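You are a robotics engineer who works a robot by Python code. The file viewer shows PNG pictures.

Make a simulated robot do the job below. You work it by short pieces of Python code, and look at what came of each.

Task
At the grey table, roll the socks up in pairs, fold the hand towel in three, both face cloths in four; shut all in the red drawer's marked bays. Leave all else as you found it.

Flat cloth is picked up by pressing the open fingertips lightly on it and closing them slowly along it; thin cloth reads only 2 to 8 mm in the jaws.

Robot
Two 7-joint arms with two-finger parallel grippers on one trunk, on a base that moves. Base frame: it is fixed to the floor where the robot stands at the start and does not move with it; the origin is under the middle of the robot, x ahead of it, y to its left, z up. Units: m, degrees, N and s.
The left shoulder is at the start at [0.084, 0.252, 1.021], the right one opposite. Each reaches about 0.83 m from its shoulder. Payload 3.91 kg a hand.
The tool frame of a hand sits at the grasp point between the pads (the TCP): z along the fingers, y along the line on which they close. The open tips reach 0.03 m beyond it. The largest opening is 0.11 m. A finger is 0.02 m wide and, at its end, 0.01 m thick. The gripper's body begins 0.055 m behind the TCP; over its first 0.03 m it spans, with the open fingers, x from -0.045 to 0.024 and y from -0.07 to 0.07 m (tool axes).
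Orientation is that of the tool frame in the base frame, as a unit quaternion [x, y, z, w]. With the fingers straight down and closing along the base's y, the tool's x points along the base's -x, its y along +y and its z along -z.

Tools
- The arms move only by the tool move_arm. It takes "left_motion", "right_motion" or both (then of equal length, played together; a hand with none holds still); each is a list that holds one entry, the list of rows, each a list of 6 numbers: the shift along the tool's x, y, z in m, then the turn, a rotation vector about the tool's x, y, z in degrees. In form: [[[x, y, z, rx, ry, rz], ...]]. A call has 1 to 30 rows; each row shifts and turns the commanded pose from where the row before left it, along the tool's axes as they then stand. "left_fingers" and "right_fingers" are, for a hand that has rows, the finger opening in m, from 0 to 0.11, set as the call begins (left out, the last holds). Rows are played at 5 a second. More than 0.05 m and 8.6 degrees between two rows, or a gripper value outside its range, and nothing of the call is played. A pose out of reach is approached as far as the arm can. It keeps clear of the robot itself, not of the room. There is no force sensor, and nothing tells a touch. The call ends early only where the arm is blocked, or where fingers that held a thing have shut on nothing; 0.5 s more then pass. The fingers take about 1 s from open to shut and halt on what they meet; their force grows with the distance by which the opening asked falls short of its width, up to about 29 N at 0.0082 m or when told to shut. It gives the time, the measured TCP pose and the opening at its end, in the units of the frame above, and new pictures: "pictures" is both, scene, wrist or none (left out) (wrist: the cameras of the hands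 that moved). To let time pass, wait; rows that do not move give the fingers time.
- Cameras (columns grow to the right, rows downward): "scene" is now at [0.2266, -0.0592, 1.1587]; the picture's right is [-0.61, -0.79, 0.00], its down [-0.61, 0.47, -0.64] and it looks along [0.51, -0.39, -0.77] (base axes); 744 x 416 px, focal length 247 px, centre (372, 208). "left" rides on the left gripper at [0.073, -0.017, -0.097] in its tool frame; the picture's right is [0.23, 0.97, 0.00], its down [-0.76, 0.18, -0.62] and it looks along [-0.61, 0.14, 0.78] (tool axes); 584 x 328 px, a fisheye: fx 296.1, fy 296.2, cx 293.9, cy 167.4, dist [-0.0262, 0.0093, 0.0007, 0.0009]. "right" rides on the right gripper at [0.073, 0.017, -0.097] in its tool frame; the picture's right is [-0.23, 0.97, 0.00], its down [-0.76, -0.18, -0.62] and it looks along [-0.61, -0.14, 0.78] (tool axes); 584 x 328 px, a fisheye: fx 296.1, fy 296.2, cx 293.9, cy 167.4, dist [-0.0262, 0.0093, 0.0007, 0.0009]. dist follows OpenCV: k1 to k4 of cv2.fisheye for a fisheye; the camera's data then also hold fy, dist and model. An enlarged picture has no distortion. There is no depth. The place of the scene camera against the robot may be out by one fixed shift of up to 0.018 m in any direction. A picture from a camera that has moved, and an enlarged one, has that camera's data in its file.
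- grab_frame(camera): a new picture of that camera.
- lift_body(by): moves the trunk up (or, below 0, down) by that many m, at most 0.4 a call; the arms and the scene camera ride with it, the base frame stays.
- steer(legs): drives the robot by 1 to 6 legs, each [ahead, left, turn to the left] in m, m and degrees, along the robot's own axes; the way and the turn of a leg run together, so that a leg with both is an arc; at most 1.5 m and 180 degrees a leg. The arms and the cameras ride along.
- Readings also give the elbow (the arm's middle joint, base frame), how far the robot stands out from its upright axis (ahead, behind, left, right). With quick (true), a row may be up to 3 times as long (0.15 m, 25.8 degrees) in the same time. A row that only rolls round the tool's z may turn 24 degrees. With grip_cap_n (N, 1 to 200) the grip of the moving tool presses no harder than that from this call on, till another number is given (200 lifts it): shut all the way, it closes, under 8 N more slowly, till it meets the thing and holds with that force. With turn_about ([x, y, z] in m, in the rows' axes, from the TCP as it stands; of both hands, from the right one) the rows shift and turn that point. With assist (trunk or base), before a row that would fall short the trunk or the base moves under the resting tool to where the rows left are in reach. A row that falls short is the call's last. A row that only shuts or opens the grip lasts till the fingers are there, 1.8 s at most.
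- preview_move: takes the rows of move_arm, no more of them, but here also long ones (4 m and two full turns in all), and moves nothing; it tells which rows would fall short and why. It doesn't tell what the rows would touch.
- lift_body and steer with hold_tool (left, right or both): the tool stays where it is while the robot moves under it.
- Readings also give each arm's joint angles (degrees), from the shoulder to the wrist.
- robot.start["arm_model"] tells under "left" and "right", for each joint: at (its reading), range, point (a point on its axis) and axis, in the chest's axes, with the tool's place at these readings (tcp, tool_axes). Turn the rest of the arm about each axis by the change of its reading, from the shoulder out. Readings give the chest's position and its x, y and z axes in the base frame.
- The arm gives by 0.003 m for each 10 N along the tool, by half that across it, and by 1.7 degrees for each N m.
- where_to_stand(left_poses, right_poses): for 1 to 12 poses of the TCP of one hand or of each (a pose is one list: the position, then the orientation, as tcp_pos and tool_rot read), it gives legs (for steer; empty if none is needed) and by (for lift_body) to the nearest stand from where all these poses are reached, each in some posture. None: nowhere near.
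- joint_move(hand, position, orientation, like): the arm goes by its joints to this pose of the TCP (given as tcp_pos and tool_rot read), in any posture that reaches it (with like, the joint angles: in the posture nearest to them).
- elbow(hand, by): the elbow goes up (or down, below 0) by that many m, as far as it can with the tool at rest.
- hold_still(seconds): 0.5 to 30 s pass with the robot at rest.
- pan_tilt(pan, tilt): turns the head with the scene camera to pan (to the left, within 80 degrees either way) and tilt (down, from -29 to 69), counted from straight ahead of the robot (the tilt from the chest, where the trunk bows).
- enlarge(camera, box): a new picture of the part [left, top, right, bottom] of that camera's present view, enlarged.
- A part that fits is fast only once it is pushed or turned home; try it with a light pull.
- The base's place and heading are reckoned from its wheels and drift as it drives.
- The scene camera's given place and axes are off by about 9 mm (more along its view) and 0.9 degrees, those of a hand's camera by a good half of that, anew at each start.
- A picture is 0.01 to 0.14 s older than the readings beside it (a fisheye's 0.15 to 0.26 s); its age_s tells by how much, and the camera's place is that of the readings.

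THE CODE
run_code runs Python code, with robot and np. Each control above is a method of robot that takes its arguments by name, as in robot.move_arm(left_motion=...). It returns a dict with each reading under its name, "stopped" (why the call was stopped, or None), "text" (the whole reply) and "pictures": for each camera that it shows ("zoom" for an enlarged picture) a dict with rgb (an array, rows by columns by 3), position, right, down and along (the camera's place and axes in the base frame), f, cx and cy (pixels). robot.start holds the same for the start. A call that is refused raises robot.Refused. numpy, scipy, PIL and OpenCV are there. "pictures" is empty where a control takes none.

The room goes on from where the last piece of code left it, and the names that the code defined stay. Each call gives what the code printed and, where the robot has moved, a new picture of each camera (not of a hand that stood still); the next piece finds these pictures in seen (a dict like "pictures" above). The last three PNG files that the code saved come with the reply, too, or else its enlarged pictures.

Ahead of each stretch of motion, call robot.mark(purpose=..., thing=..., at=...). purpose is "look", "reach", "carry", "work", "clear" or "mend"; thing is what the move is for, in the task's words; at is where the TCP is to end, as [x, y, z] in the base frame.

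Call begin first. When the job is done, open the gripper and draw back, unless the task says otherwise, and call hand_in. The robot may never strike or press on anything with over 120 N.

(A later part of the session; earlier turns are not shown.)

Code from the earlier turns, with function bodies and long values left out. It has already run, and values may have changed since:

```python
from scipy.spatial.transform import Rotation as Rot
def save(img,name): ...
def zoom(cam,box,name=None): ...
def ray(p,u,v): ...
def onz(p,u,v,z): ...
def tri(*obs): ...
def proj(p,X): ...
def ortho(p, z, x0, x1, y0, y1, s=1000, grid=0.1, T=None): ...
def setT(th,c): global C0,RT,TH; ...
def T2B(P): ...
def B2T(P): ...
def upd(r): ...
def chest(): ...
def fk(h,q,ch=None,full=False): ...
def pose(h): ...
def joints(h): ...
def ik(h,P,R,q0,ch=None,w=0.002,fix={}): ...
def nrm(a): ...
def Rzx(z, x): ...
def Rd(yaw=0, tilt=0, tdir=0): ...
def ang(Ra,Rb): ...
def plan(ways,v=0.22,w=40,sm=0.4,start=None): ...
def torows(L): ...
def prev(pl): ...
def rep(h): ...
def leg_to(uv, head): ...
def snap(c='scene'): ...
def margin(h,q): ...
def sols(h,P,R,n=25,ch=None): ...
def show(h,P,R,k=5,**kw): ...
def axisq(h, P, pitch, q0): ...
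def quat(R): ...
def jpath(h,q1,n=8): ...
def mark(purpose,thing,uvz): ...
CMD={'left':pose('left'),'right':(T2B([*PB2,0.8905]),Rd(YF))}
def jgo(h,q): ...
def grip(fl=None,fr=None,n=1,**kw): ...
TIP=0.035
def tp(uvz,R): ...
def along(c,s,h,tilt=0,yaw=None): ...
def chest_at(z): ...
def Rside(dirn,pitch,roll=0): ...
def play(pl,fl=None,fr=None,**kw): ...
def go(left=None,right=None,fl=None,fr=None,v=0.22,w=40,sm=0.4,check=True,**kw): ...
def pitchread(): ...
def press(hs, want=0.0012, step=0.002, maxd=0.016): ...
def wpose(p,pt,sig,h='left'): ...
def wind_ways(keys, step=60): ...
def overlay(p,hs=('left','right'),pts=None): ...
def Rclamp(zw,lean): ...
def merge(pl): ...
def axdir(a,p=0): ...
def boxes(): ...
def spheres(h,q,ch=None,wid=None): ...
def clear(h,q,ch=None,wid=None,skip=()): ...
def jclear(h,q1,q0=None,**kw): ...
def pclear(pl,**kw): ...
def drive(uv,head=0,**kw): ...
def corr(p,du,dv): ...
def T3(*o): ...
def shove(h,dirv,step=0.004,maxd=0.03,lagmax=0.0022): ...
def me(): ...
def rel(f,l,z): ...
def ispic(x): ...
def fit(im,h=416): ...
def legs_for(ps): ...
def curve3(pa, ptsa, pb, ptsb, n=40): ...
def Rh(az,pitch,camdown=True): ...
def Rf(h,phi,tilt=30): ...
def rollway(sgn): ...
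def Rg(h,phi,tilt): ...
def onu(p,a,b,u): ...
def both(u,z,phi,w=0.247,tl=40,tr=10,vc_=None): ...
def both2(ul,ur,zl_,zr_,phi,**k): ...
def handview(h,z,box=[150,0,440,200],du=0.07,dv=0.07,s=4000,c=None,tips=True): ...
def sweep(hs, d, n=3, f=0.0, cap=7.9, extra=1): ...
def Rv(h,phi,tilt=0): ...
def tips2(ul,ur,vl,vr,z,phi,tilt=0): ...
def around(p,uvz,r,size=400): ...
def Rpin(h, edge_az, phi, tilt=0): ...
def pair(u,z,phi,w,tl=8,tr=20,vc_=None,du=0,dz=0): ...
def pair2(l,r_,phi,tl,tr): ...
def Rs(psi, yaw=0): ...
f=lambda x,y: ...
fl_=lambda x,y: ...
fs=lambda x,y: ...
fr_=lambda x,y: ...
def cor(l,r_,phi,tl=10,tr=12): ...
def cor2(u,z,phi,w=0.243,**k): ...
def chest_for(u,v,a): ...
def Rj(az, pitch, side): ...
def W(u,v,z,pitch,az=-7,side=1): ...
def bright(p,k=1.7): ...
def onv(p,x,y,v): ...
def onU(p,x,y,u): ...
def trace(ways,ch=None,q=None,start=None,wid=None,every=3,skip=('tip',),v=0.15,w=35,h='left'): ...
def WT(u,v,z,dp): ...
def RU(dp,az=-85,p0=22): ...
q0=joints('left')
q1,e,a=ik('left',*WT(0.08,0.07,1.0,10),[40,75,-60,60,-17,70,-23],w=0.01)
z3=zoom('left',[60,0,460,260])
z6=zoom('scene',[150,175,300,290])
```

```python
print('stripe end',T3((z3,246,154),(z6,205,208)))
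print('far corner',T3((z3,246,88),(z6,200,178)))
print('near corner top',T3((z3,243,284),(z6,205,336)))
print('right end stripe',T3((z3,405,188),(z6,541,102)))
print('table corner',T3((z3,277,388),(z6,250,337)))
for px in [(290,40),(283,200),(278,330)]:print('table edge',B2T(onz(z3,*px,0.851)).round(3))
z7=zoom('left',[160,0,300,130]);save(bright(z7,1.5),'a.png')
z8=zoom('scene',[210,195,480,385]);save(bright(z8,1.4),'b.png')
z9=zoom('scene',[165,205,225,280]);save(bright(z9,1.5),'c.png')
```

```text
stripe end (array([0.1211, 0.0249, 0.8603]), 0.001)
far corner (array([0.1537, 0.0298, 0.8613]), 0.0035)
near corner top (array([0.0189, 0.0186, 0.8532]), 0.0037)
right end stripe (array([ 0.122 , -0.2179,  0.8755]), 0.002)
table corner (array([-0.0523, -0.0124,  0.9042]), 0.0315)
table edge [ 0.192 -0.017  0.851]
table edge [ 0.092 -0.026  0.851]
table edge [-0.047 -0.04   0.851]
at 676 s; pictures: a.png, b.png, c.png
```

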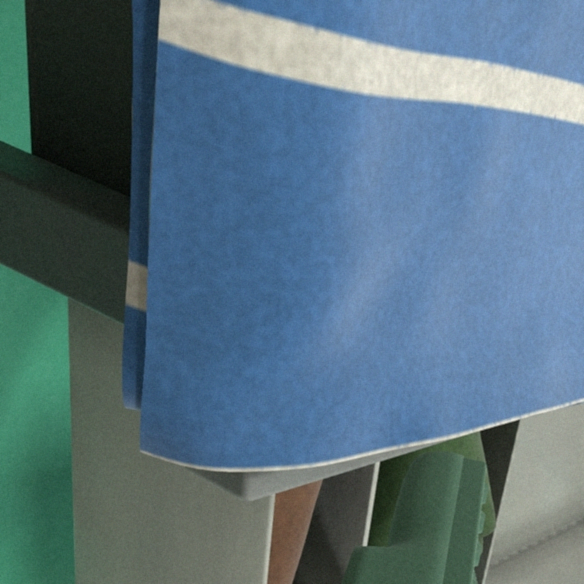

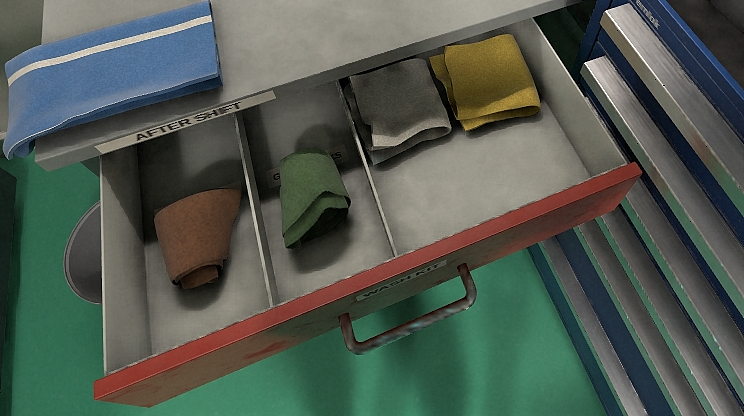

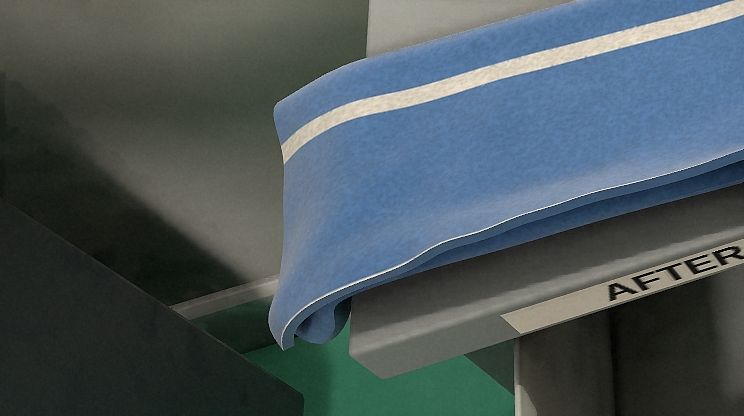

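```python
print('corner top',T3((z7,245,472),(z9,350,357)),'corner bottom',T3((z7,187,470),(z9,385,378)),T3((z7,247,500),(z9,385,378)))
print('scene corner',B2T(onz(z9,350,357,0.851)).round(3),B2T(onz(z9,366,30,0.851)).round(3))
print('left cam edge',[B2T(onz(z3,*px,0.851)).round(3) for px in [(293,5),(288,90)]],B2T(onz(z7,245,472,0.851)).round(3))
print('near top corner',T3((z7,142,452),(z9,283,350)))
print('near fold low',T3((z7,123,407),(z9,310,343)))
for px in [(123,407),(126,285),(130,100)]:print(px,[onv(z7,*px,v).round(3) for v in(0.005,0.015,0.025)])
```

```text
corner top (array([ 0.0059, -0.012 ,  0.8554]), 0.0072) corner bottom (array([ 0.0005, -0.013 ,  0.8343]), 0.0031) (array([-0.0071, -0.0222,  0.8489]), 0.0056)
scene corner [ 0.003 -0.006  0.851] [ 0.195 -0.002  0.851]
left cam edge [array([ 0.209, -0.017,  0.851]), array([ 0.166, -0.02 ,  0.851])] [ 0.008 -0.022  0.851]
near top corner (array([0.0192, 0.0195, 0.8515]), 0.0035)
near fold low (array([0.0268, 0.0159, 0.8398]), 0.0033)
(123, 407) [array([0.024, 0.005, 0.83 ]), array([0.03 , 0.015, 0.842]), array([0.036, 0.025, 0.854])]
(126, 285) [array([0.057, 0.005, 0.83 ]), array([0.062, 0.015, 0.842]), array([0.066, 0.025, 0.854])]
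(130, 100) [array([0.101, 0.005, 0.83 ]), array([0.103, 0.015, 0.841]), array([0.105, 0.025, 0.853])]
at 676 s; pictures: none, as the robot has not moved
```

```python
wP=[WT(0.086,0.058,0.90,4),WT(0.087,0.052,0.862,0),WT(0.088,0.035,0.853,0)]
print(trace(wP+[WT(0.089,-0.009,0.858,0)],wid=0.09,skip=(),every=2))
mark('reach','hand towel',(0.086,0.023,0.871))
r=go(left=wP,fl=0.09,v=[0.12,0.08,0.05],w=30)
z3=zoom('left',[120,0,460,230]);save(bright(z3,1.3),'a.png')
z6=zoom('scene',[120,190,240,290]);save(bright(z6,1.3),'b.png')
```

```text
[0.08  0.069 0.992] 0.0 0.0 (0.134, 'tip', 'top') [ 48.  84. -62.  66. -24.  73. -16.]
[0.083 0.063 0.943] 0.0 0.0 (0.097, 'tip', 'top') [ 45.  77. -63.  58. -20.  75. -23.]
[0.086 0.055 0.886] 0.0001 0.0 (0.075, 'tip', 'top') [ 43.  66. -63.  42. -18.  81. -30.]
[0.088 0.02  0.856] 0.0 0.0 (0.039, 'tip', 'top') [ 42.  60. -63.  38. -18.  81. -33.]
[ 0.089 -0.009  0.858] 0.0 0.0 (0.011, 'tip', 'top') [ 41.  61. -63.  46. -17.  74. -31.]
(array([ 41.3374,  61.3373, -62.7941,  46.3143, -17.2075,  73.9589,
       -30.6961]), (0.011, 'tip', 'top'), np.float64(0.0001))
left uvz [0.0859 0.0666 0.8653] w 0.0897 q [ 41.8  56.  -56.4  29.2 -23.8  86.4 -32.9] elbow [-0.17  0.15  1.1 ] err [ 0.0007 -0.0007 -0.0008] 0.1
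at 678 s; pictures: scene, left, a.png, b.png
```

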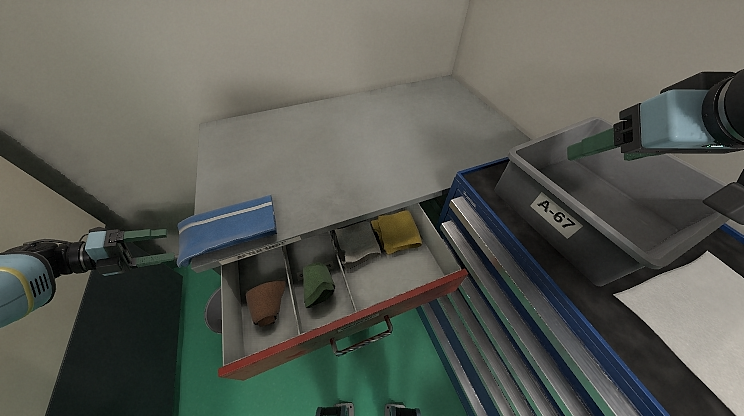

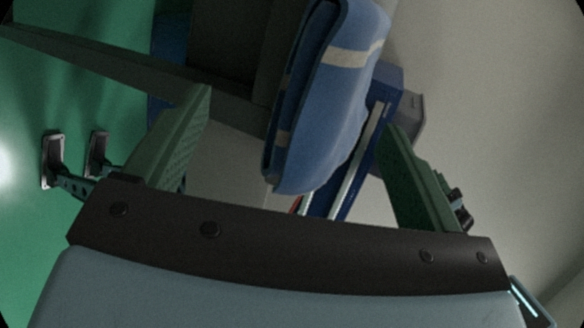

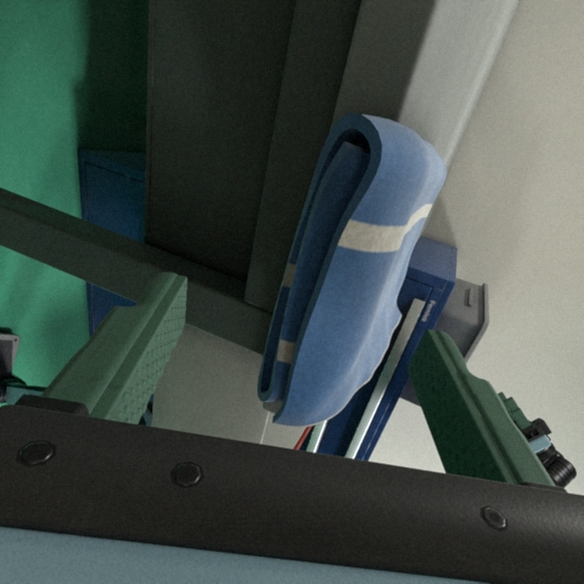

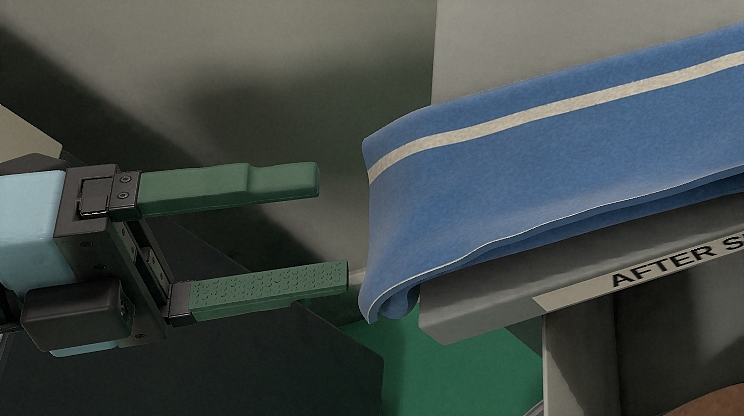

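```python
print('stripe',T3((z3,341,233),(z6,370,177)),'near corner',T3((z3,274,423),(z6,369,323)),'far',T3((z3,365,115),(z6,362,143)))
for px in [(285,272),(277,350),(258,390),(335,125)]:print(px,[onv(z3,*px,v).round(3) for v in(0.005,0.015,0.025)])
P,R=pose('left')
for sg in(-1,1):
    X=P+R@[0,sg*0.045,TIP];print(sg,B2T(X).round(3),proj(z6,X).round(),proj(z3,X).round())
print('table side top/bottom',[onv(z3,*px,-0.017).round(3) for px in [(403,100),(437,5),(335,100),(360,5)]])
```

```text
stripe (array([0.1235, 0.0269, 0.8556]), 0.0004) near corner (array([0.0219, 0.0205, 0.849 ]), 0.0041) far (array([0.157 , 0.0356, 0.8536]), 0.001)
(285, 272) [array([0.096, 0.005, 0.832]), array([0.1  , 0.015, 0.835]), array([0.103, 0.025, 0.838])]
(277, 350) [array([0.058, 0.005, 0.837]), array([0.064, 0.015, 0.84 ]), array([0.069, 0.025, 0.843])]
(258, 390) [array([0.031, 0.005, 0.833]), array([0.038, 0.015, 0.836]), array([0.045, 0.025, 0.839])]
(335, 125) [array([0.154, 0.005, 0.837]), array([0.154, 0.015, 0.84 ]), array([0.154, 0.025, 0.843])]
-1 [0.087 0.051 0.81 ] [[367. 270.]] [[182. 300.]]
1 [0.09  0.018 0.894] [[343. 181.]] [[407. 347.]]
table side top/bottom [array([ 0.169, -0.017,  0.854]), array([ 0.196, -0.017,  0.855]), array([ 0.163, -0.017,  0.828]), array([ 0.192, -0.017,  0.828])]
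at 678 s; pictures: none, as the robot has not moved
```

```python
r=go(left=[WT(0.089,0.012,0.853,0),WT(0.09,-0.010,0.859,0)],v=0.06,w=30)
grip(fl=0)
z3=zoom('left',[120,0,460,230]);save(bright(z3,1.3),'a.png')
z6=zoom('scene',[140,180,290,290]);save(bright(z6,1.3),'b.png')
```

```text
left uvz [0.0878 0.0223 0.8718] w 0.0897 q [ 38.5  59.9 -55.5  45.5 -22.7  75.  -28.5] elbow [-0.19  0.17  1.11] err [ 0.0007 -0.0001 -0.0003] 0.1
left uvz [0.0881 0.0213 0.8731] w 0.0118 q [ 38.3  59.8 -55.2  45.5 -22.3  75.1 -29. ] elbow [-0.19  0.17  1.11] t 681.1
at 681 s; pictures: scene, left, a.png, b.png
```

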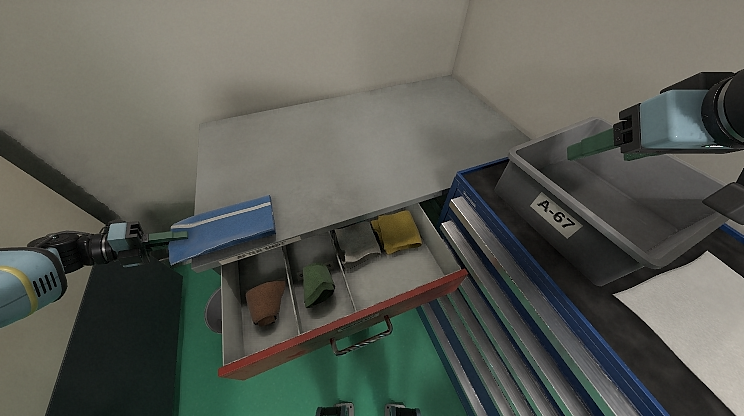

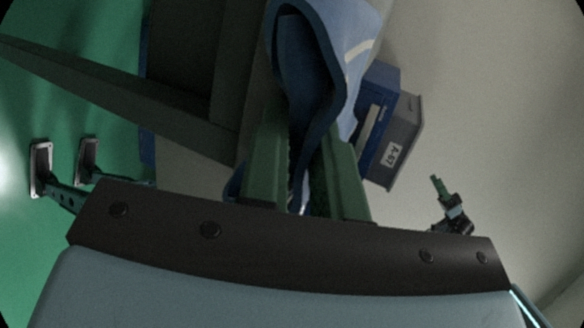

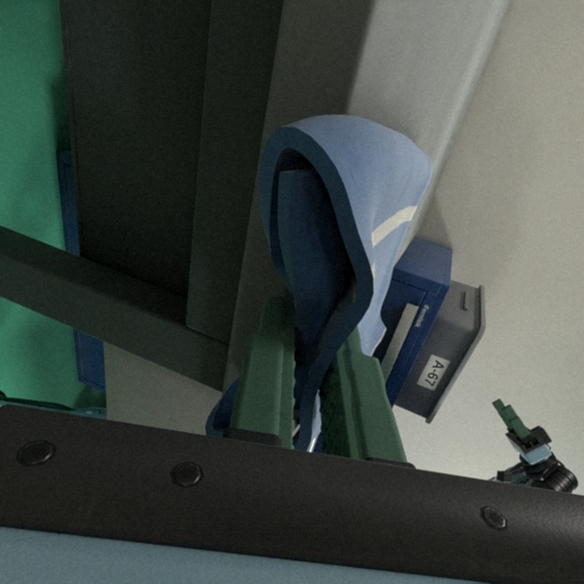

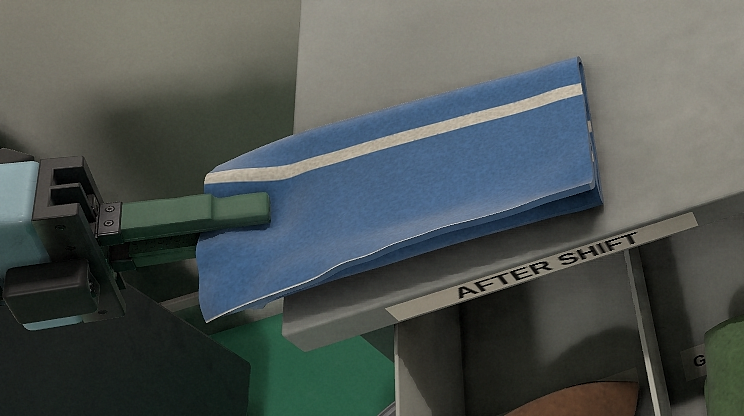

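```python
wL=[WT(0.09,-0.016,0.90,10),WT(0.09,-0.06,0.99,28),WT(0.088,-0.13,1.055,38),WT(0.075,-0.19,1.09,42)]
wCa=[WT(-0.02,-0.30,1.095,42),WT(-0.13,-0.48,1.04,42),WT(-0.138,-0.585,0.985,42)]
wLay=[WT(-0.138,-0.598,0.915,42),WT(-0.138,-0.56,0.90,42),WT(-0.138,-0.43,0.75,47),WT(-0.138,-0.412,0.727,49)]
print(trace(wL+wCa+wLay,wid=0.015,every=3))
print(prev(plan({'left':wL+wCa},0.2,38,0.4,CMD))['text'],len(plan({'left':wL+wCa},0.2,38,0.4,CMD)['left']))
```

```text
[ 0.09  -0.011  0.866] 0.0 0.0 (0.083, 'rail', 'top') [ 38.  62. -56.  50. -23.  72. -27.]
[ 0.09  -0.033  0.933] 0.0 0.0 (0.116, 'rail', 'top') [ 46.  76. -59.  78. -40.  56.  -3.]
[ 0.09  -0.074  1.002] 0.0 0.0 (0.185, 'rail', 'top') [ 60.  78. -60.  93. -66.  60.  28.]
[ 0.086 -0.136  1.057] 0.0 0.0 (0.237, 'elbow', 'wallL') [ 72.  70. -60.  99. -81.  72.  50.]
[ 0.061 -0.206  1.09 ] 0.0 0.0 (0.278, 'elbow', 'wallL') [ 80.  61. -62. 105. -87.  79.  66.]
[ 0.003 -0.273  1.094] 0.0 0.0 (0.296, 'rail', 'top') [ 81.  54. -64. 114. -93.  80.  82.]
[-0.047 -0.344  1.082] 0.0 0.0 (0.29, 'rail', 'top') [  82.   43.  -67.  118. -100.   80.   96.]
[-0.091 -0.417  1.059] 0.0 0.0 (0.27, 'elbow', 'top') [  82.   30.  -72.  116. -109.   81.  106.]
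[-0.129 -0.491  1.034] 0.0 0.0 (0.237, 'rail', 'cab') [  81.   17.  -77.  109. -116.   80.  113.]
[-0.137 -0.568  0.993] 0.0 0.0 (0.156, 'rail', 'cab') [  79.    4.  -80.   93. -120.   75.  110.]
[-0.138 -0.589  0.921] 0.0 0.0 (0.087, 'rail', 'cab') [  73.    1.  -85.   84. -125.   68.  108.]
[-0.138 -0.529  0.864] 0.0 0.0 (0.116, 'rail', 'cab') [  68.   10.  -89.   92. -130.   65.  109.]
[-0.138 -0.47   0.796] 0.0 0.0 (0.066, 'rail', 'dfront') [  62.   17.  -93.   94. -135.   60.  109.]
[-0.138 -0.417  0.734] 0.0 0.0 (0.022, 'box', 'dfront') [  58.   21.  -96.   92. -139.   55.  107.]
[-0.138 -0.412  0.727] 0.0 0.0 (0.019, 'box', 'dfront') [  57.   21.  -97.   91. -139.   55.  107.]
(array([  57.45  ,   21.1129,  -96.7516,   91.2707, -138.8782,   54.6509,
        106.8774]), (0.019, 'box', 'dfront'), np.float64(0.0001))
every row is in reach 24
at 681 s; pictures: scene
```

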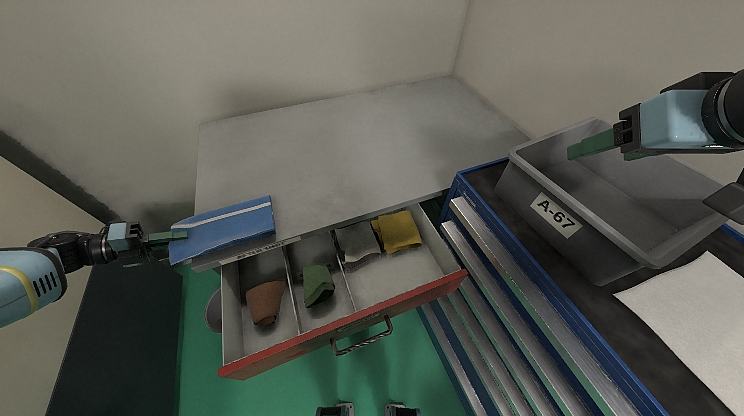

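```python
mark('carry','hand towel',(-0.14,-0.40,0.76))
r=go(left=wL,v=0.14,w=36)
z3=zoom('left',[40,0,440,260]);save(bright(z3,1.3),'a.png')
z6=zoom('scene',[150,90,370,260]);save(bright(z6,1.3),'b.png')
```

```text
left uvz [ 0.0721 -0.1746  1.1223] w 0.0098 q [ 80.9  62.  -62.7 102.2 -86.   79.   62.1] elbow [-0.12  0.15  1.22] err [-0.0001  0.0001  0.0009] 0.3
at 685 s; pictures: scene, left, a.png, b.png
```

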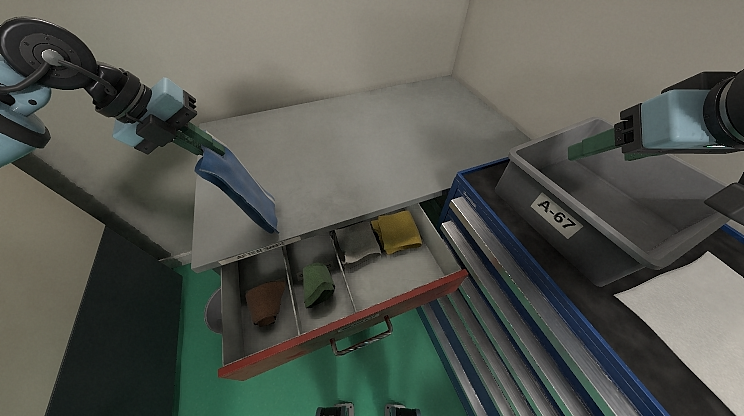

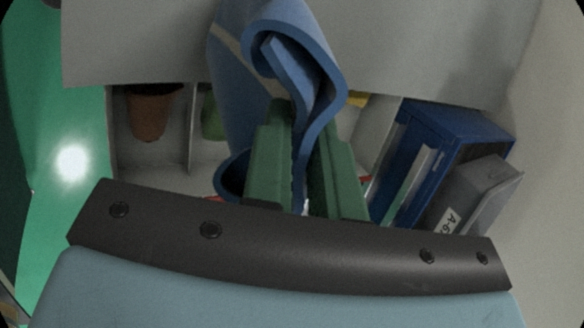

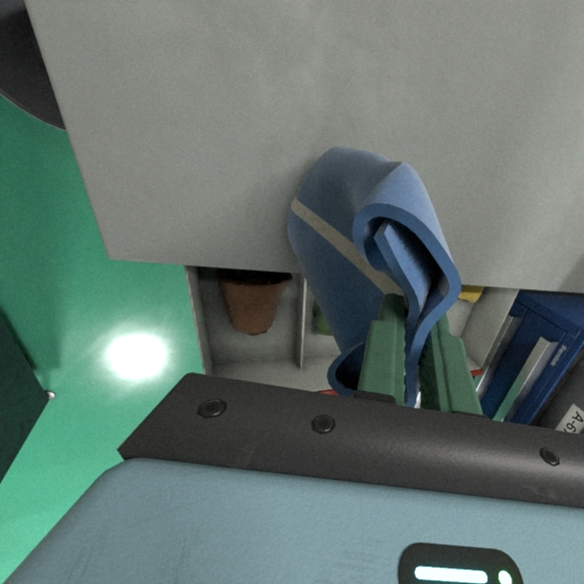

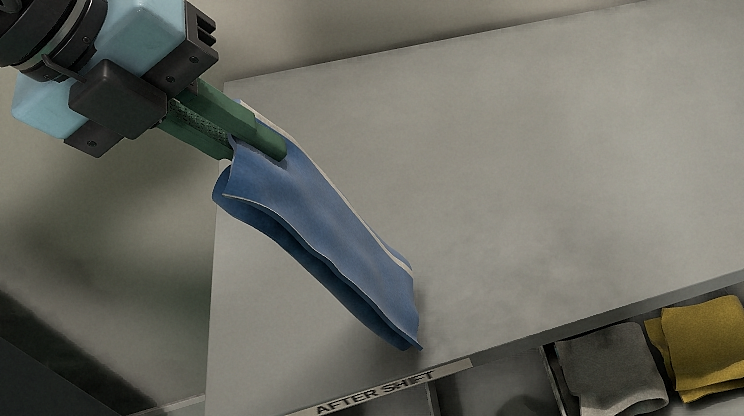

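```python
wCa=[WT(-0.03,-0.30,1.10,42),WT(-0.11,-0.45,1.08,42),WT(-0.126,-0.555,1.03,42),WT(-0.13,-0.572,0.95,42)]
print(trace(wCa,wid=0.015,every=0))
r=go(left=wCa,v=[0.18,0.18,0.14,0.08],w=36,sm=0.6)
z3=zoom('left',[40,0,440,260]);save(bright(z3,1.4),'a.png')
z6=zoom('scene',[340,170,500,320]);save(bright(z6,1.4),'b.png')
```

```text
(array([  77.0036,    4.0863,  -84.7243,   88.96  , -121.904 ,   69.3939,
        109.121 ]), (0.12, 'rail', 'cab'), np.float64(0.0))
left uvz [-0.1332 -0.5567  0.9815] w 0.0098 q [  76.7    4.1  -84.5   89.3 -122.7   69.7  109.3] elbow [-0.1  -0.17  1.14] err [-0.0003  0.0001  0.0001] 0.4
at 694 s; pictures: scene, left, a.png, b.png
```

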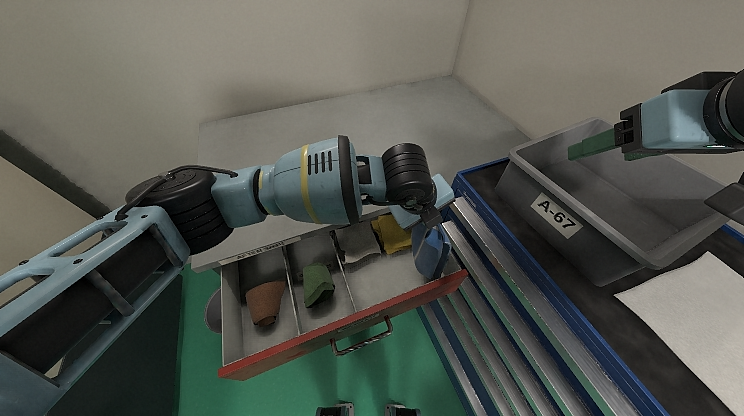

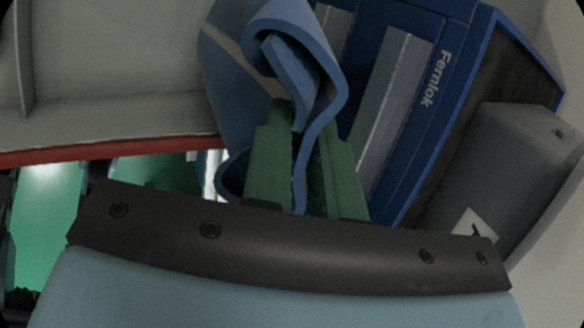

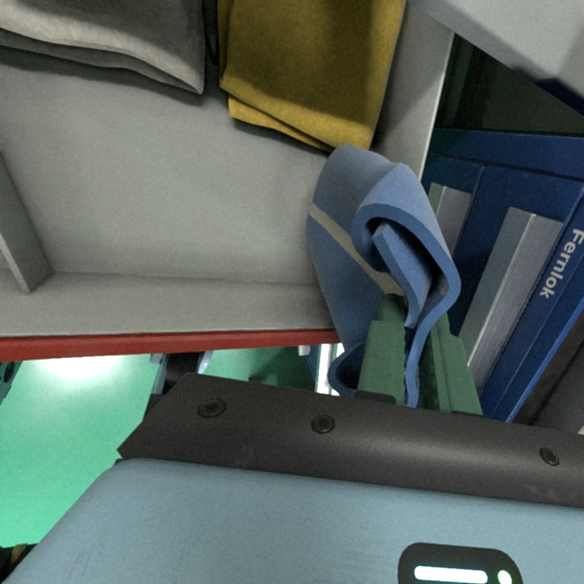

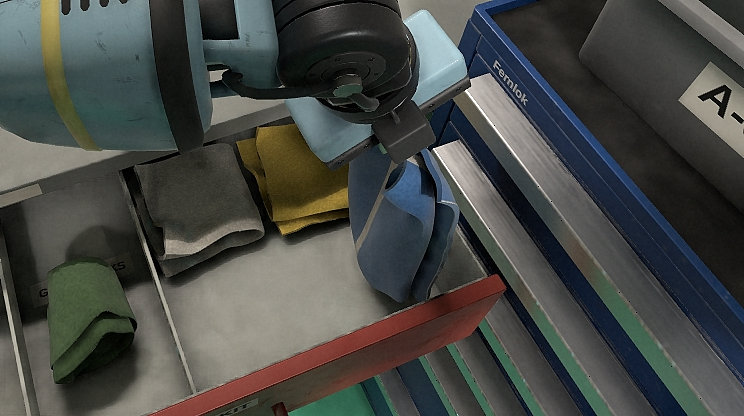

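```python
X,e=T3((z3,310,210),(z6,357,252));print('stripe bottom',X,e)
zb=X[2]
for px in [(350,225),(366,283),(403,303),(425,300)]:print('scene',px,B2T(onz(z6,*px,zb)).round(3))
for px in [(335,148),(312,200),(308,250),(335,330)]:print('left',px,B2T(onz(z3,*px,zb)).round(3))
print('floor/front wall',[B2T(onz(z3,*px,0.708)).round(3) for px in[(55,272),(310,282)]],'front top',[B2T(onz(z3,*px,0.82)).round(3) for px in[(10,338),(320,329)]])
print('right wall floor',B2T(onz(z3,385,100,0.708)).round(3),'top',B2T(onz(z3,440,100,0.80)).round(3))
print('yellow near',[B2T(onz(z3,*px,0.715)).round(3) for px in[(232,118),(330,152)]],'white near',[B2T(onz(z3,*px,0.715)).round(3) for px in[(5,45),(198,93)]])
print('divider base',B2T(onz(z3,52,272,0.708)).round(3))
```

```text
stripe bottom [-0.1252 -0.5639  0.7311] 0.0042
scene (350, 225) [-0.093 -0.567  0.731]
scene (366, 283) [-0.16  -0.552  0.731]
scene (403, 303) [-0.193 -0.577  0.731]
scene (425, 300) [-0.198 -0.6    0.731]
left (335, 148) [-0.068 -0.587  0.731]
left (312, 200) [-0.117 -0.569  0.731]
left (308, 250) [-0.167 -0.569  0.731]
left (335, 330) [-0.27  -0.612  0.731]
floor/front wall [array([-0.222, -0.359,  0.708]), array([-0.213, -0.579,  0.708])] front top [array([-0.221, -0.369,  0.82 ]), array([-0.216, -0.566,  0.82 ])]
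right wall floor [-0.016 -0.638  0.708] top [-0.016 -0.647  0.8  ]
yellow near [array([-0.07 , -0.503,  0.715]), array([-0.072, -0.587,  0.715])] white near [array([-0.07 , -0.381,  0.715]), array([-0.061, -0.48 ,  0.715])]
divider base [-0.222 -0.357  0.708]
at 694 s; pictures: none, as the robot has not moved
```

```python
U=-0.141
wLay=[WT(U,-0.606,0.936,42),WT(U,-0.612,0.921,42),WT(U,-0.575,0.906,42),WT(U,-0.505,0.842,44),WT(U,-0.438,0.77,47)]
vs=[0.07,0.04,0.08,0.1,0.1]
print(trace(wLay,wid=0.015,every=0))
r=go(left=wLay,v=vs,w=30)
z3=zoom('left',[100,0,560,260]);save(bright(z3,1.4),'a.png')
z6=zoom('scene',[330,190,480,320]);save(bright(z6,1.4),'b.png')
```

```text
(array([  61.7145,   19.8434,  -96.3101,   95.524 , -136.9365,   57.6152,
        110.0397]), (0.044, 'box', 'dfront'), np.float64(0.0))
left uvz [-0.1438 -0.4263  0.8023] w 0.0097 q [  62.3   19.7  -97.1   95.5 -137.1   57.   110.7] elbow [-0.11 -0.07  1.07] err [ 0.0001 -0.0007 -0.0003] 0.4
at 698 s; pictures: scene, left, a.png, b.png
```

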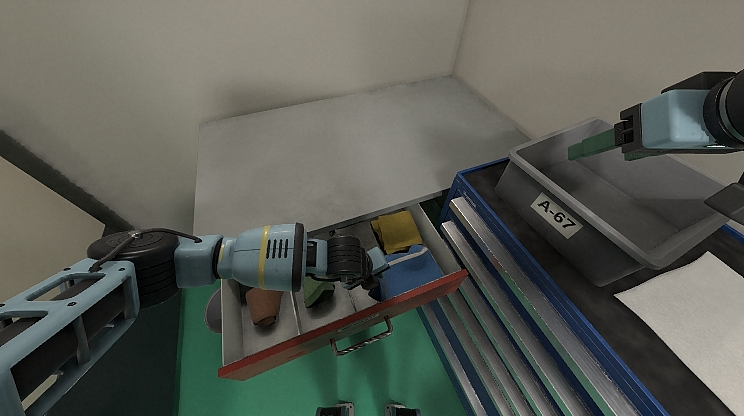

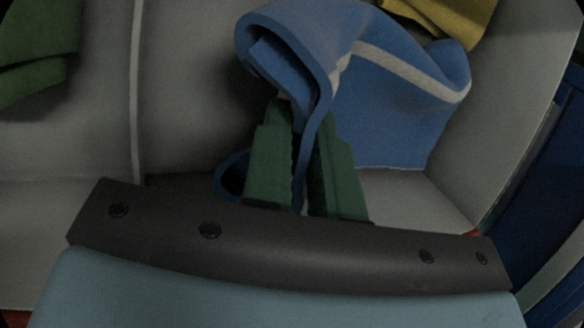

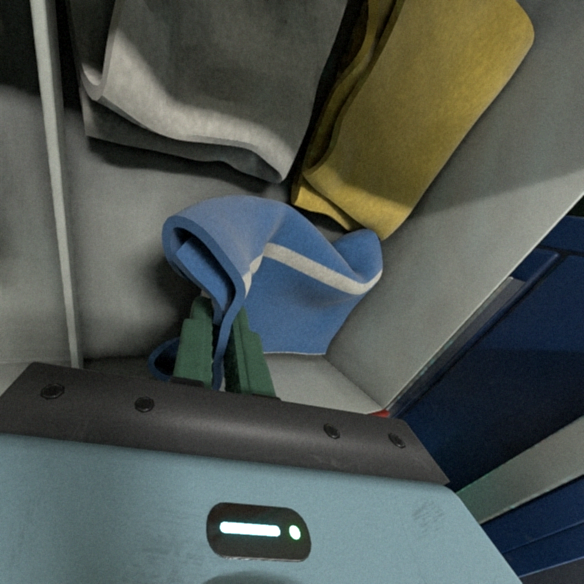

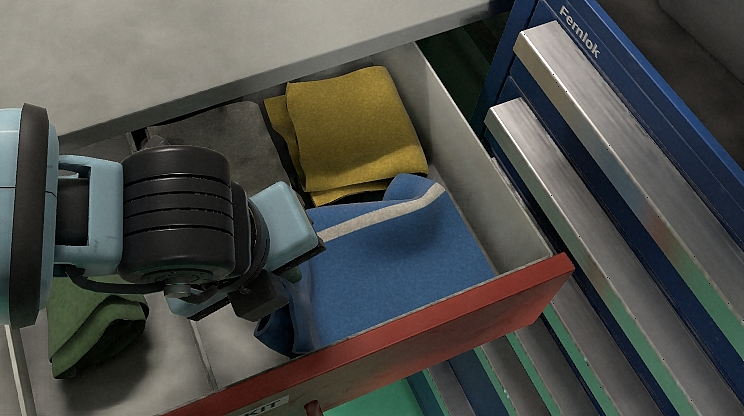

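```python
z7=zoom('left',[330,10,500,180]);save(bright(z7,1.8),'a.png')
z8=zoom('scene',[385,232,455,297]);save(bright(z8,1.7),'b.png')
im=ortho(z6,0.728,-0.24,0.02,-0.66,-0.34,s=2600,grid=0.05,T=T2B);save(np.clip(im.astype(float)*1.6,0,255).astype(np.uint8),'c.png')
```

```text
at 698 s; pictures: a.png, b.png, c.png
```

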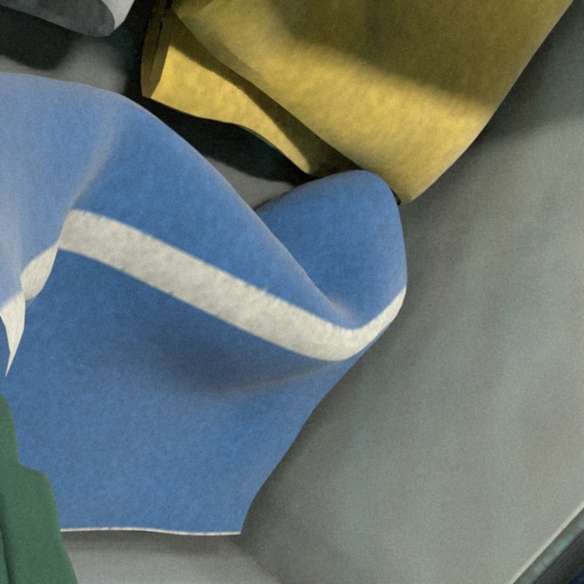

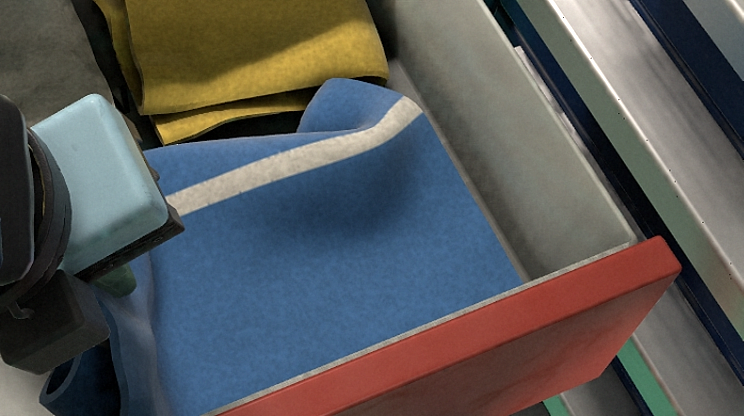

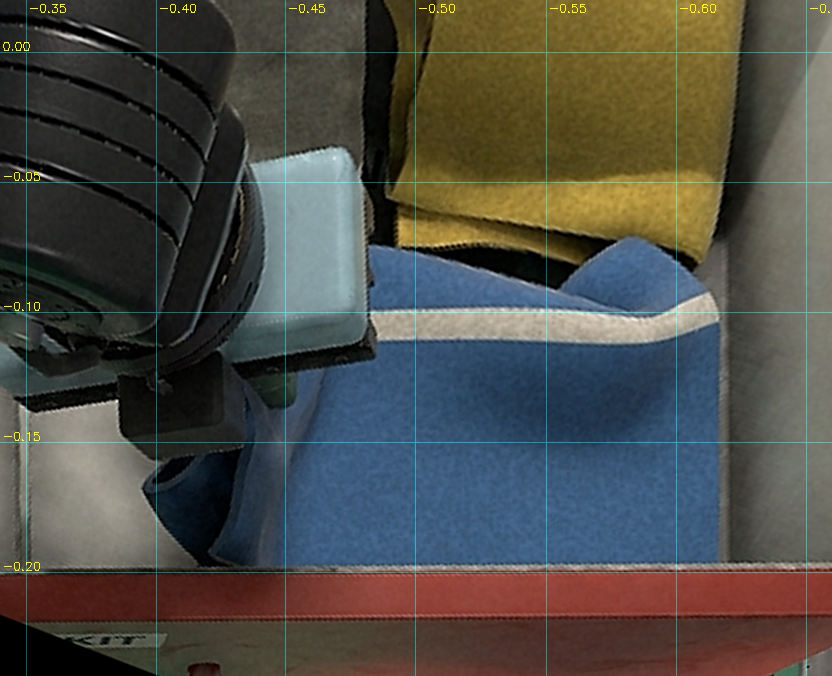

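```python
print('stripe end',T3((z7,404,288),(z8,404,96)),T3((z7,401,312),(z8,422,112)))
print('stripe bend',T3((z7,352,330),(z8,372,129)),T3((z7,348,360),(z8,378,148)))
print('kink',T3((z7,256,208),(z8,298,132)))
print('apex',T3((z7,365,171),(z8,335,78)))
print('near corner',[B2T(onz(z7,241,533,z)).round(3) for z in(0.72,0.73)])
```

```text
stripe end (array([-0.0981, -0.606 ,  0.7475]), 0.0034) (array([-0.1065, -0.6112,  0.7468]), 0.0052)
stripe bend (array([-0.1116, -0.5807,  0.7558]), 0.0035) (array([-0.1208, -0.5784,  0.7598]), 0.0056)
kink (array([-0.0879, -0.5587,  0.7219]), 0.0016)
apex (array([-0.0708, -0.5861,  0.7293]), 0.0019)
near corner [array([-0.215, -0.651,  0.72 ]), array([-0.207, -0.635,  0.73 ])]
at 698 s; pictures: none, as the robot has not moved
```

```python
wM=[WT(U,-0.385,0.778,47)]
print(trace(wM,wid=0.015,every=0))
mark('mend','hand towel',(-0.143,-0.373,0.81))
r=go(left=wM,v=0.07,w=30)
z7=zoom('left',[280,0,500,200]);save(bright(z7,1.7),'a.png')
z8=zoom('scene',[370,228,460,303]);save(bright(z8,1.6),'b.png')
```

```text
(array([  62.2715,   28.8151,  -97.8554,  104.9928, -138.5387,   57.1975,
        111.4784]), (0.045, 'box', 'dfront'), np.float64(0.0))
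left uvz [-0.1431 -0.3729  0.8104] w 0.0097 q [  62.4   28.9  -98.   105.  -139.    56.9  111.7] elbow [-0.11 -0.01  1.08] err [ 0.0007 -0.0004 -0.0002] 0.4
at 700 s; pictures: scene, left, a.png, b.png
```

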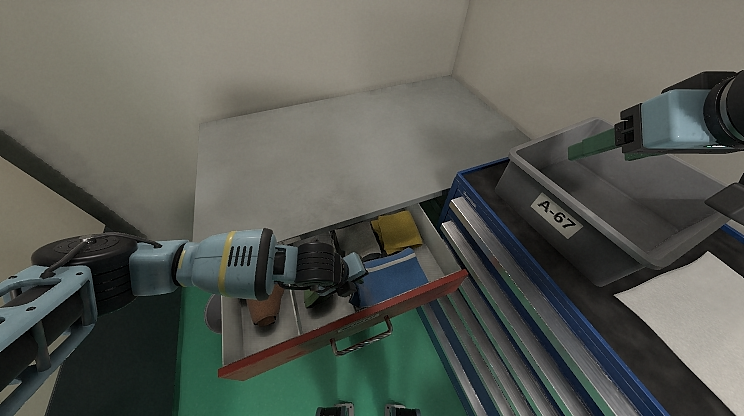

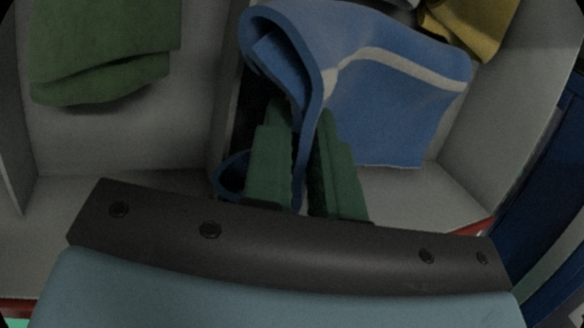

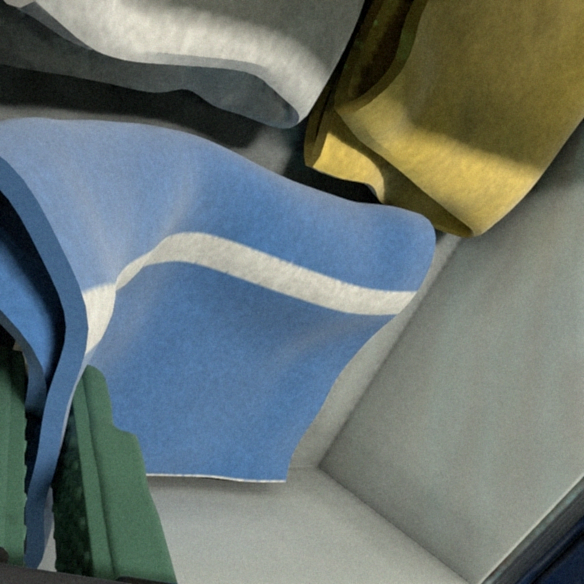

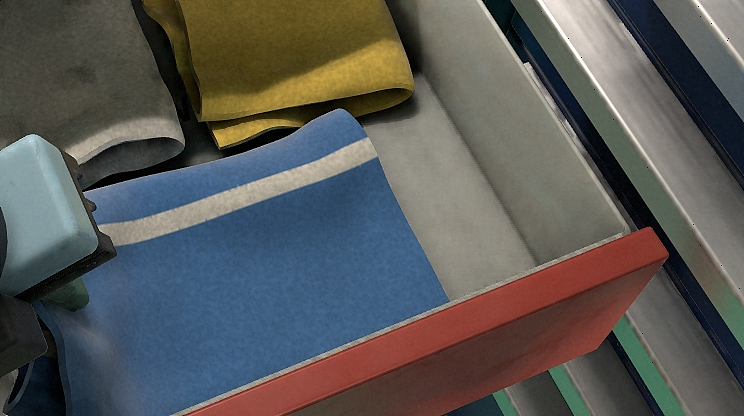

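```python
print('stripe end',T3((z7,415,292),(z8,368,138)),T3((z7,398,314),(z8,377,157)))
print('apex',T3((z7,425,215),(z8,342,108)))
print('near corner',[B2T(onz(z7,287,481,z)).round(3) for z in(0.72,0.73)],'wall corner',B2T(onz(z7,318,468,0.708)).round(3))
im=ortho(z8,0.73,-0.22,-0.02,-0.66,-0.38,s=3000,grid=0.05,T=T2B);save(np.clip(im.astype(float)*1.6,0,255).astype(np.uint8),'c.png')
```

```text
stripe end (array([-0.1029, -0.5675,  0.7446]), 0.0032) (array([-0.1135, -0.568 ,  0.7427]), 0.0038)
apex (array([-0.0755, -0.5673,  0.7304]), 0.0027)
near corner [array([-0.219, -0.604,  0.72 ]), array([-0.212, -0.588,  0.73 ])] wall corner [-0.219 -0.645  0.708]
at 700 s; pictures: c.png
```

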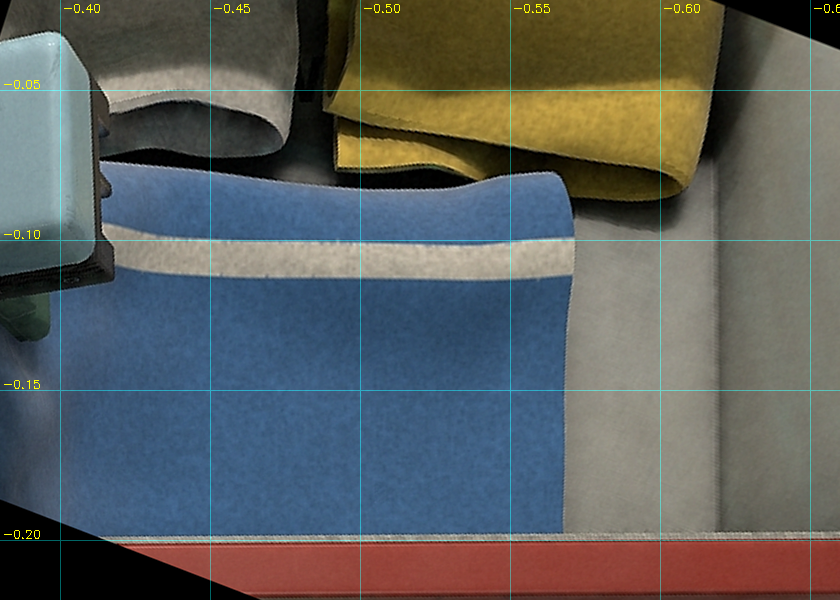

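```python
wN=[WT(U,-0.389,0.748,48),WT(U,-0.398,0.731,48),WT(U,-0.41,0.727,48)]
print(trace(wN,wid=0.015,every=0))
mark('carry','hand towel',(-0.143,-0.398,0.76))
r=go(left=wN,v=0.04,w=30)
z7=zoom('left',[160,0,520,220]);save(bright(z7,1.7),'a.png')
z8=zoom('scene',[350,220,470,320]);save(bright(z8,1.6),'b.png')
```

```text
(array([  59.0149,   21.7318,  -99.3499,   92.5968, -139.5401,   52.7148,
        109.5924]), (0.016, 'box', 'dfront'), np.float64(0.0))
left uvz [-0.1431 -0.3986  0.7624] w 0.0098 q [  58.9   21.9  -99.1   93.  -140.2   52.9  109.7] elbow [-0.12 -0.05  1.06] err [ 0.0007 -0.0004  0.0026] 0.7
at 702 s; pictures: scene, left, a.png, b.png
```

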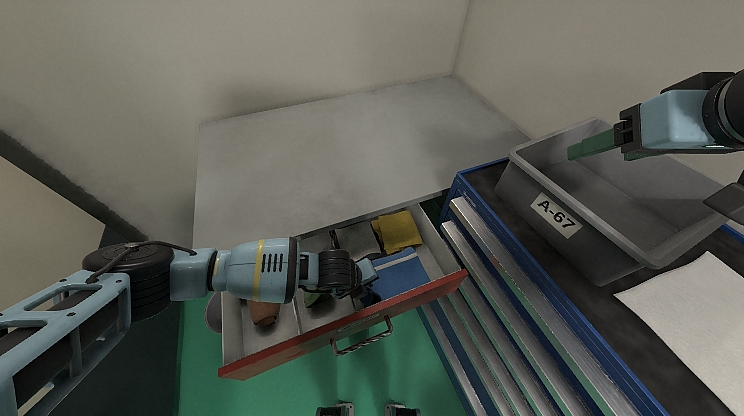

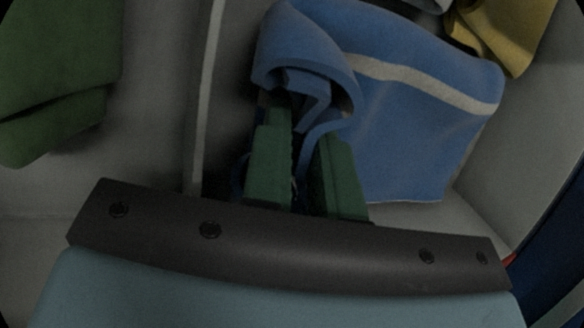

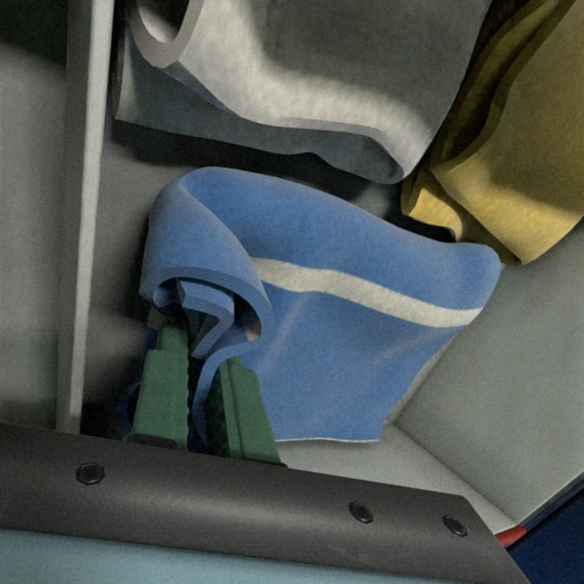

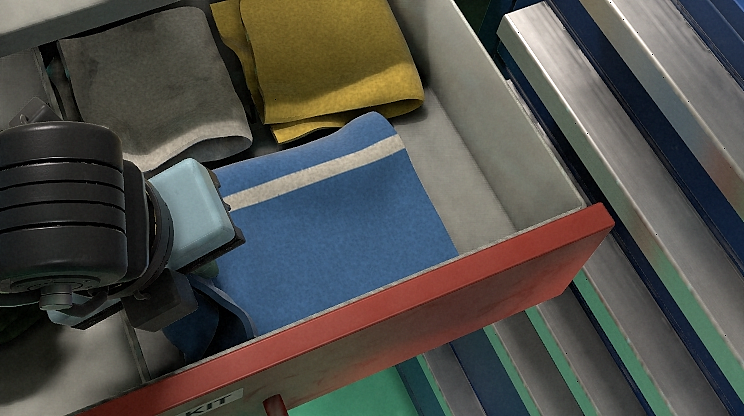

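```python
wU=[WT(U,-0.40,0.748,48),WT(U,-0.382,0.772,44)]
print(trace(wU,wid=0.03,every=0))
mark('mend','hand towel',(-0.143,-0.368,0.804))
r=go(left=wU,v=0.06,w=30)
wR=[WT(U,-0.380,0.774,44),WT(U,-0.352,0.795,44),WT(U,-0.335,0.835,44)]
print(trace(wR,wid=0.03,every=0))
r=go(left=wR,fl=0.03,v=[0.007,0.06,0.1],w=30)
z7=zoom('left',[120,0,520,240]);save(bright(z7,1.6),'a.png')
z8=zoom('scene',[330,215,470,330]);save(bright(z8,1.6),'b.png')
```

```text
(array([  60.4832,   30.7128,  -97.6545,  105.1507, -141.0129,   53.0983,
        111.3861]), (0.019, 'box', 'dfront'), np.float64(0.0))
left uvz [-0.1431 -0.3685  0.8041] w 0.0097 q [  60.8   30.6  -97.9  105.3 -141.3   53.2  111.7] elbow [-0.12 -0.    1.08] err [ 0.0007 -0.0007  0.0002] 0.3
(array([  65.5363,   41.2261,  -96.5704,  120.1203, -137.437 ,   57.8831,
        112.1548]), (0.048, 'box', 'dfront'), np.float64(0.0))
left uvz [-0.1439 -0.3218  0.8669] w 0.0297 q [  65.5   41.1  -96.5  120.1 -137.7   58.1  112.2] elbow [-0.11  0.05  1.11] err [-0.0001 -0.001   0.    ] 0.2
at 707 s; pictures: scene, left, a.png, b.png
```

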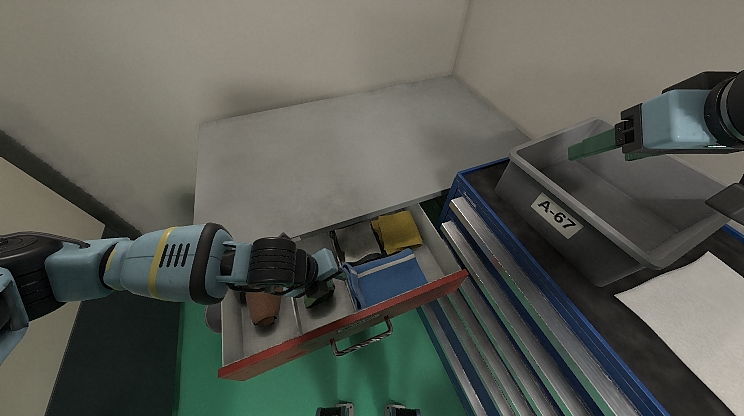

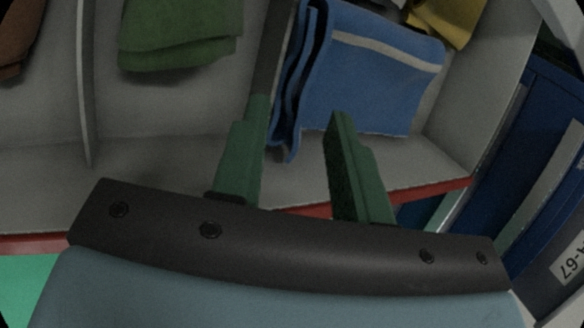

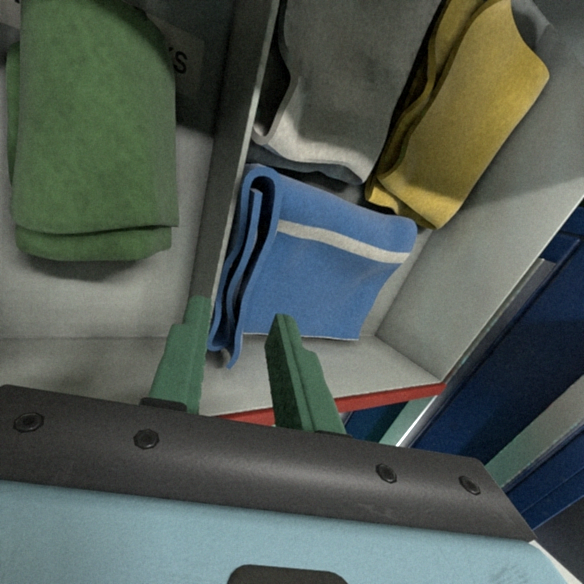

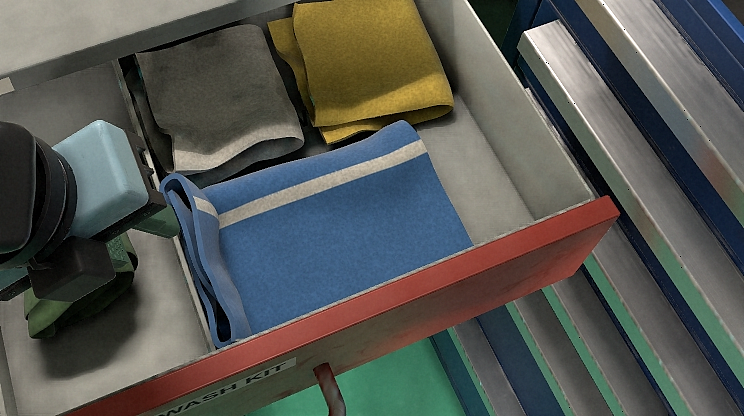

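```python
wS=[WT(-0.142,-0.44,0.83,44),WT(-0.145,-0.535,0.77,44),WT(-0.146,-0.548,0.736,44)]
print(trace(wS+[WT(-0.146,-0.55,0.722,44),WT(-0.146,-0.60,0.722,44)],wid=0.0,every=0))
mark('mend','hand towel',(-0.148,-0.586,0.754))
r=go(left=wS,fl=0.0,v=[0.16,0.14,0.06],w=30)
z7=zoom('left',[160,0,480,220]);save(bright(z7,1.6),'a.png')
```

```text
(array([  58.573 ,  -11.7011,  -95.4517,   48.1892, -128.1972,   44.4292,
         95.4485]), (0.009, 'box', 'dfront'), np.float64(0.0001))
left uvz [-0.1481 -0.5354  0.7683] w 0.0000 q [  59.5    0.4  -96.    68.2 -134.4   49.2  104.1] elbow [-0.16 -0.17  1.05] err [ 0.0007 -0.0016  0.0004] 0.4
at 710 s; pictures: scene, left, a.png
```

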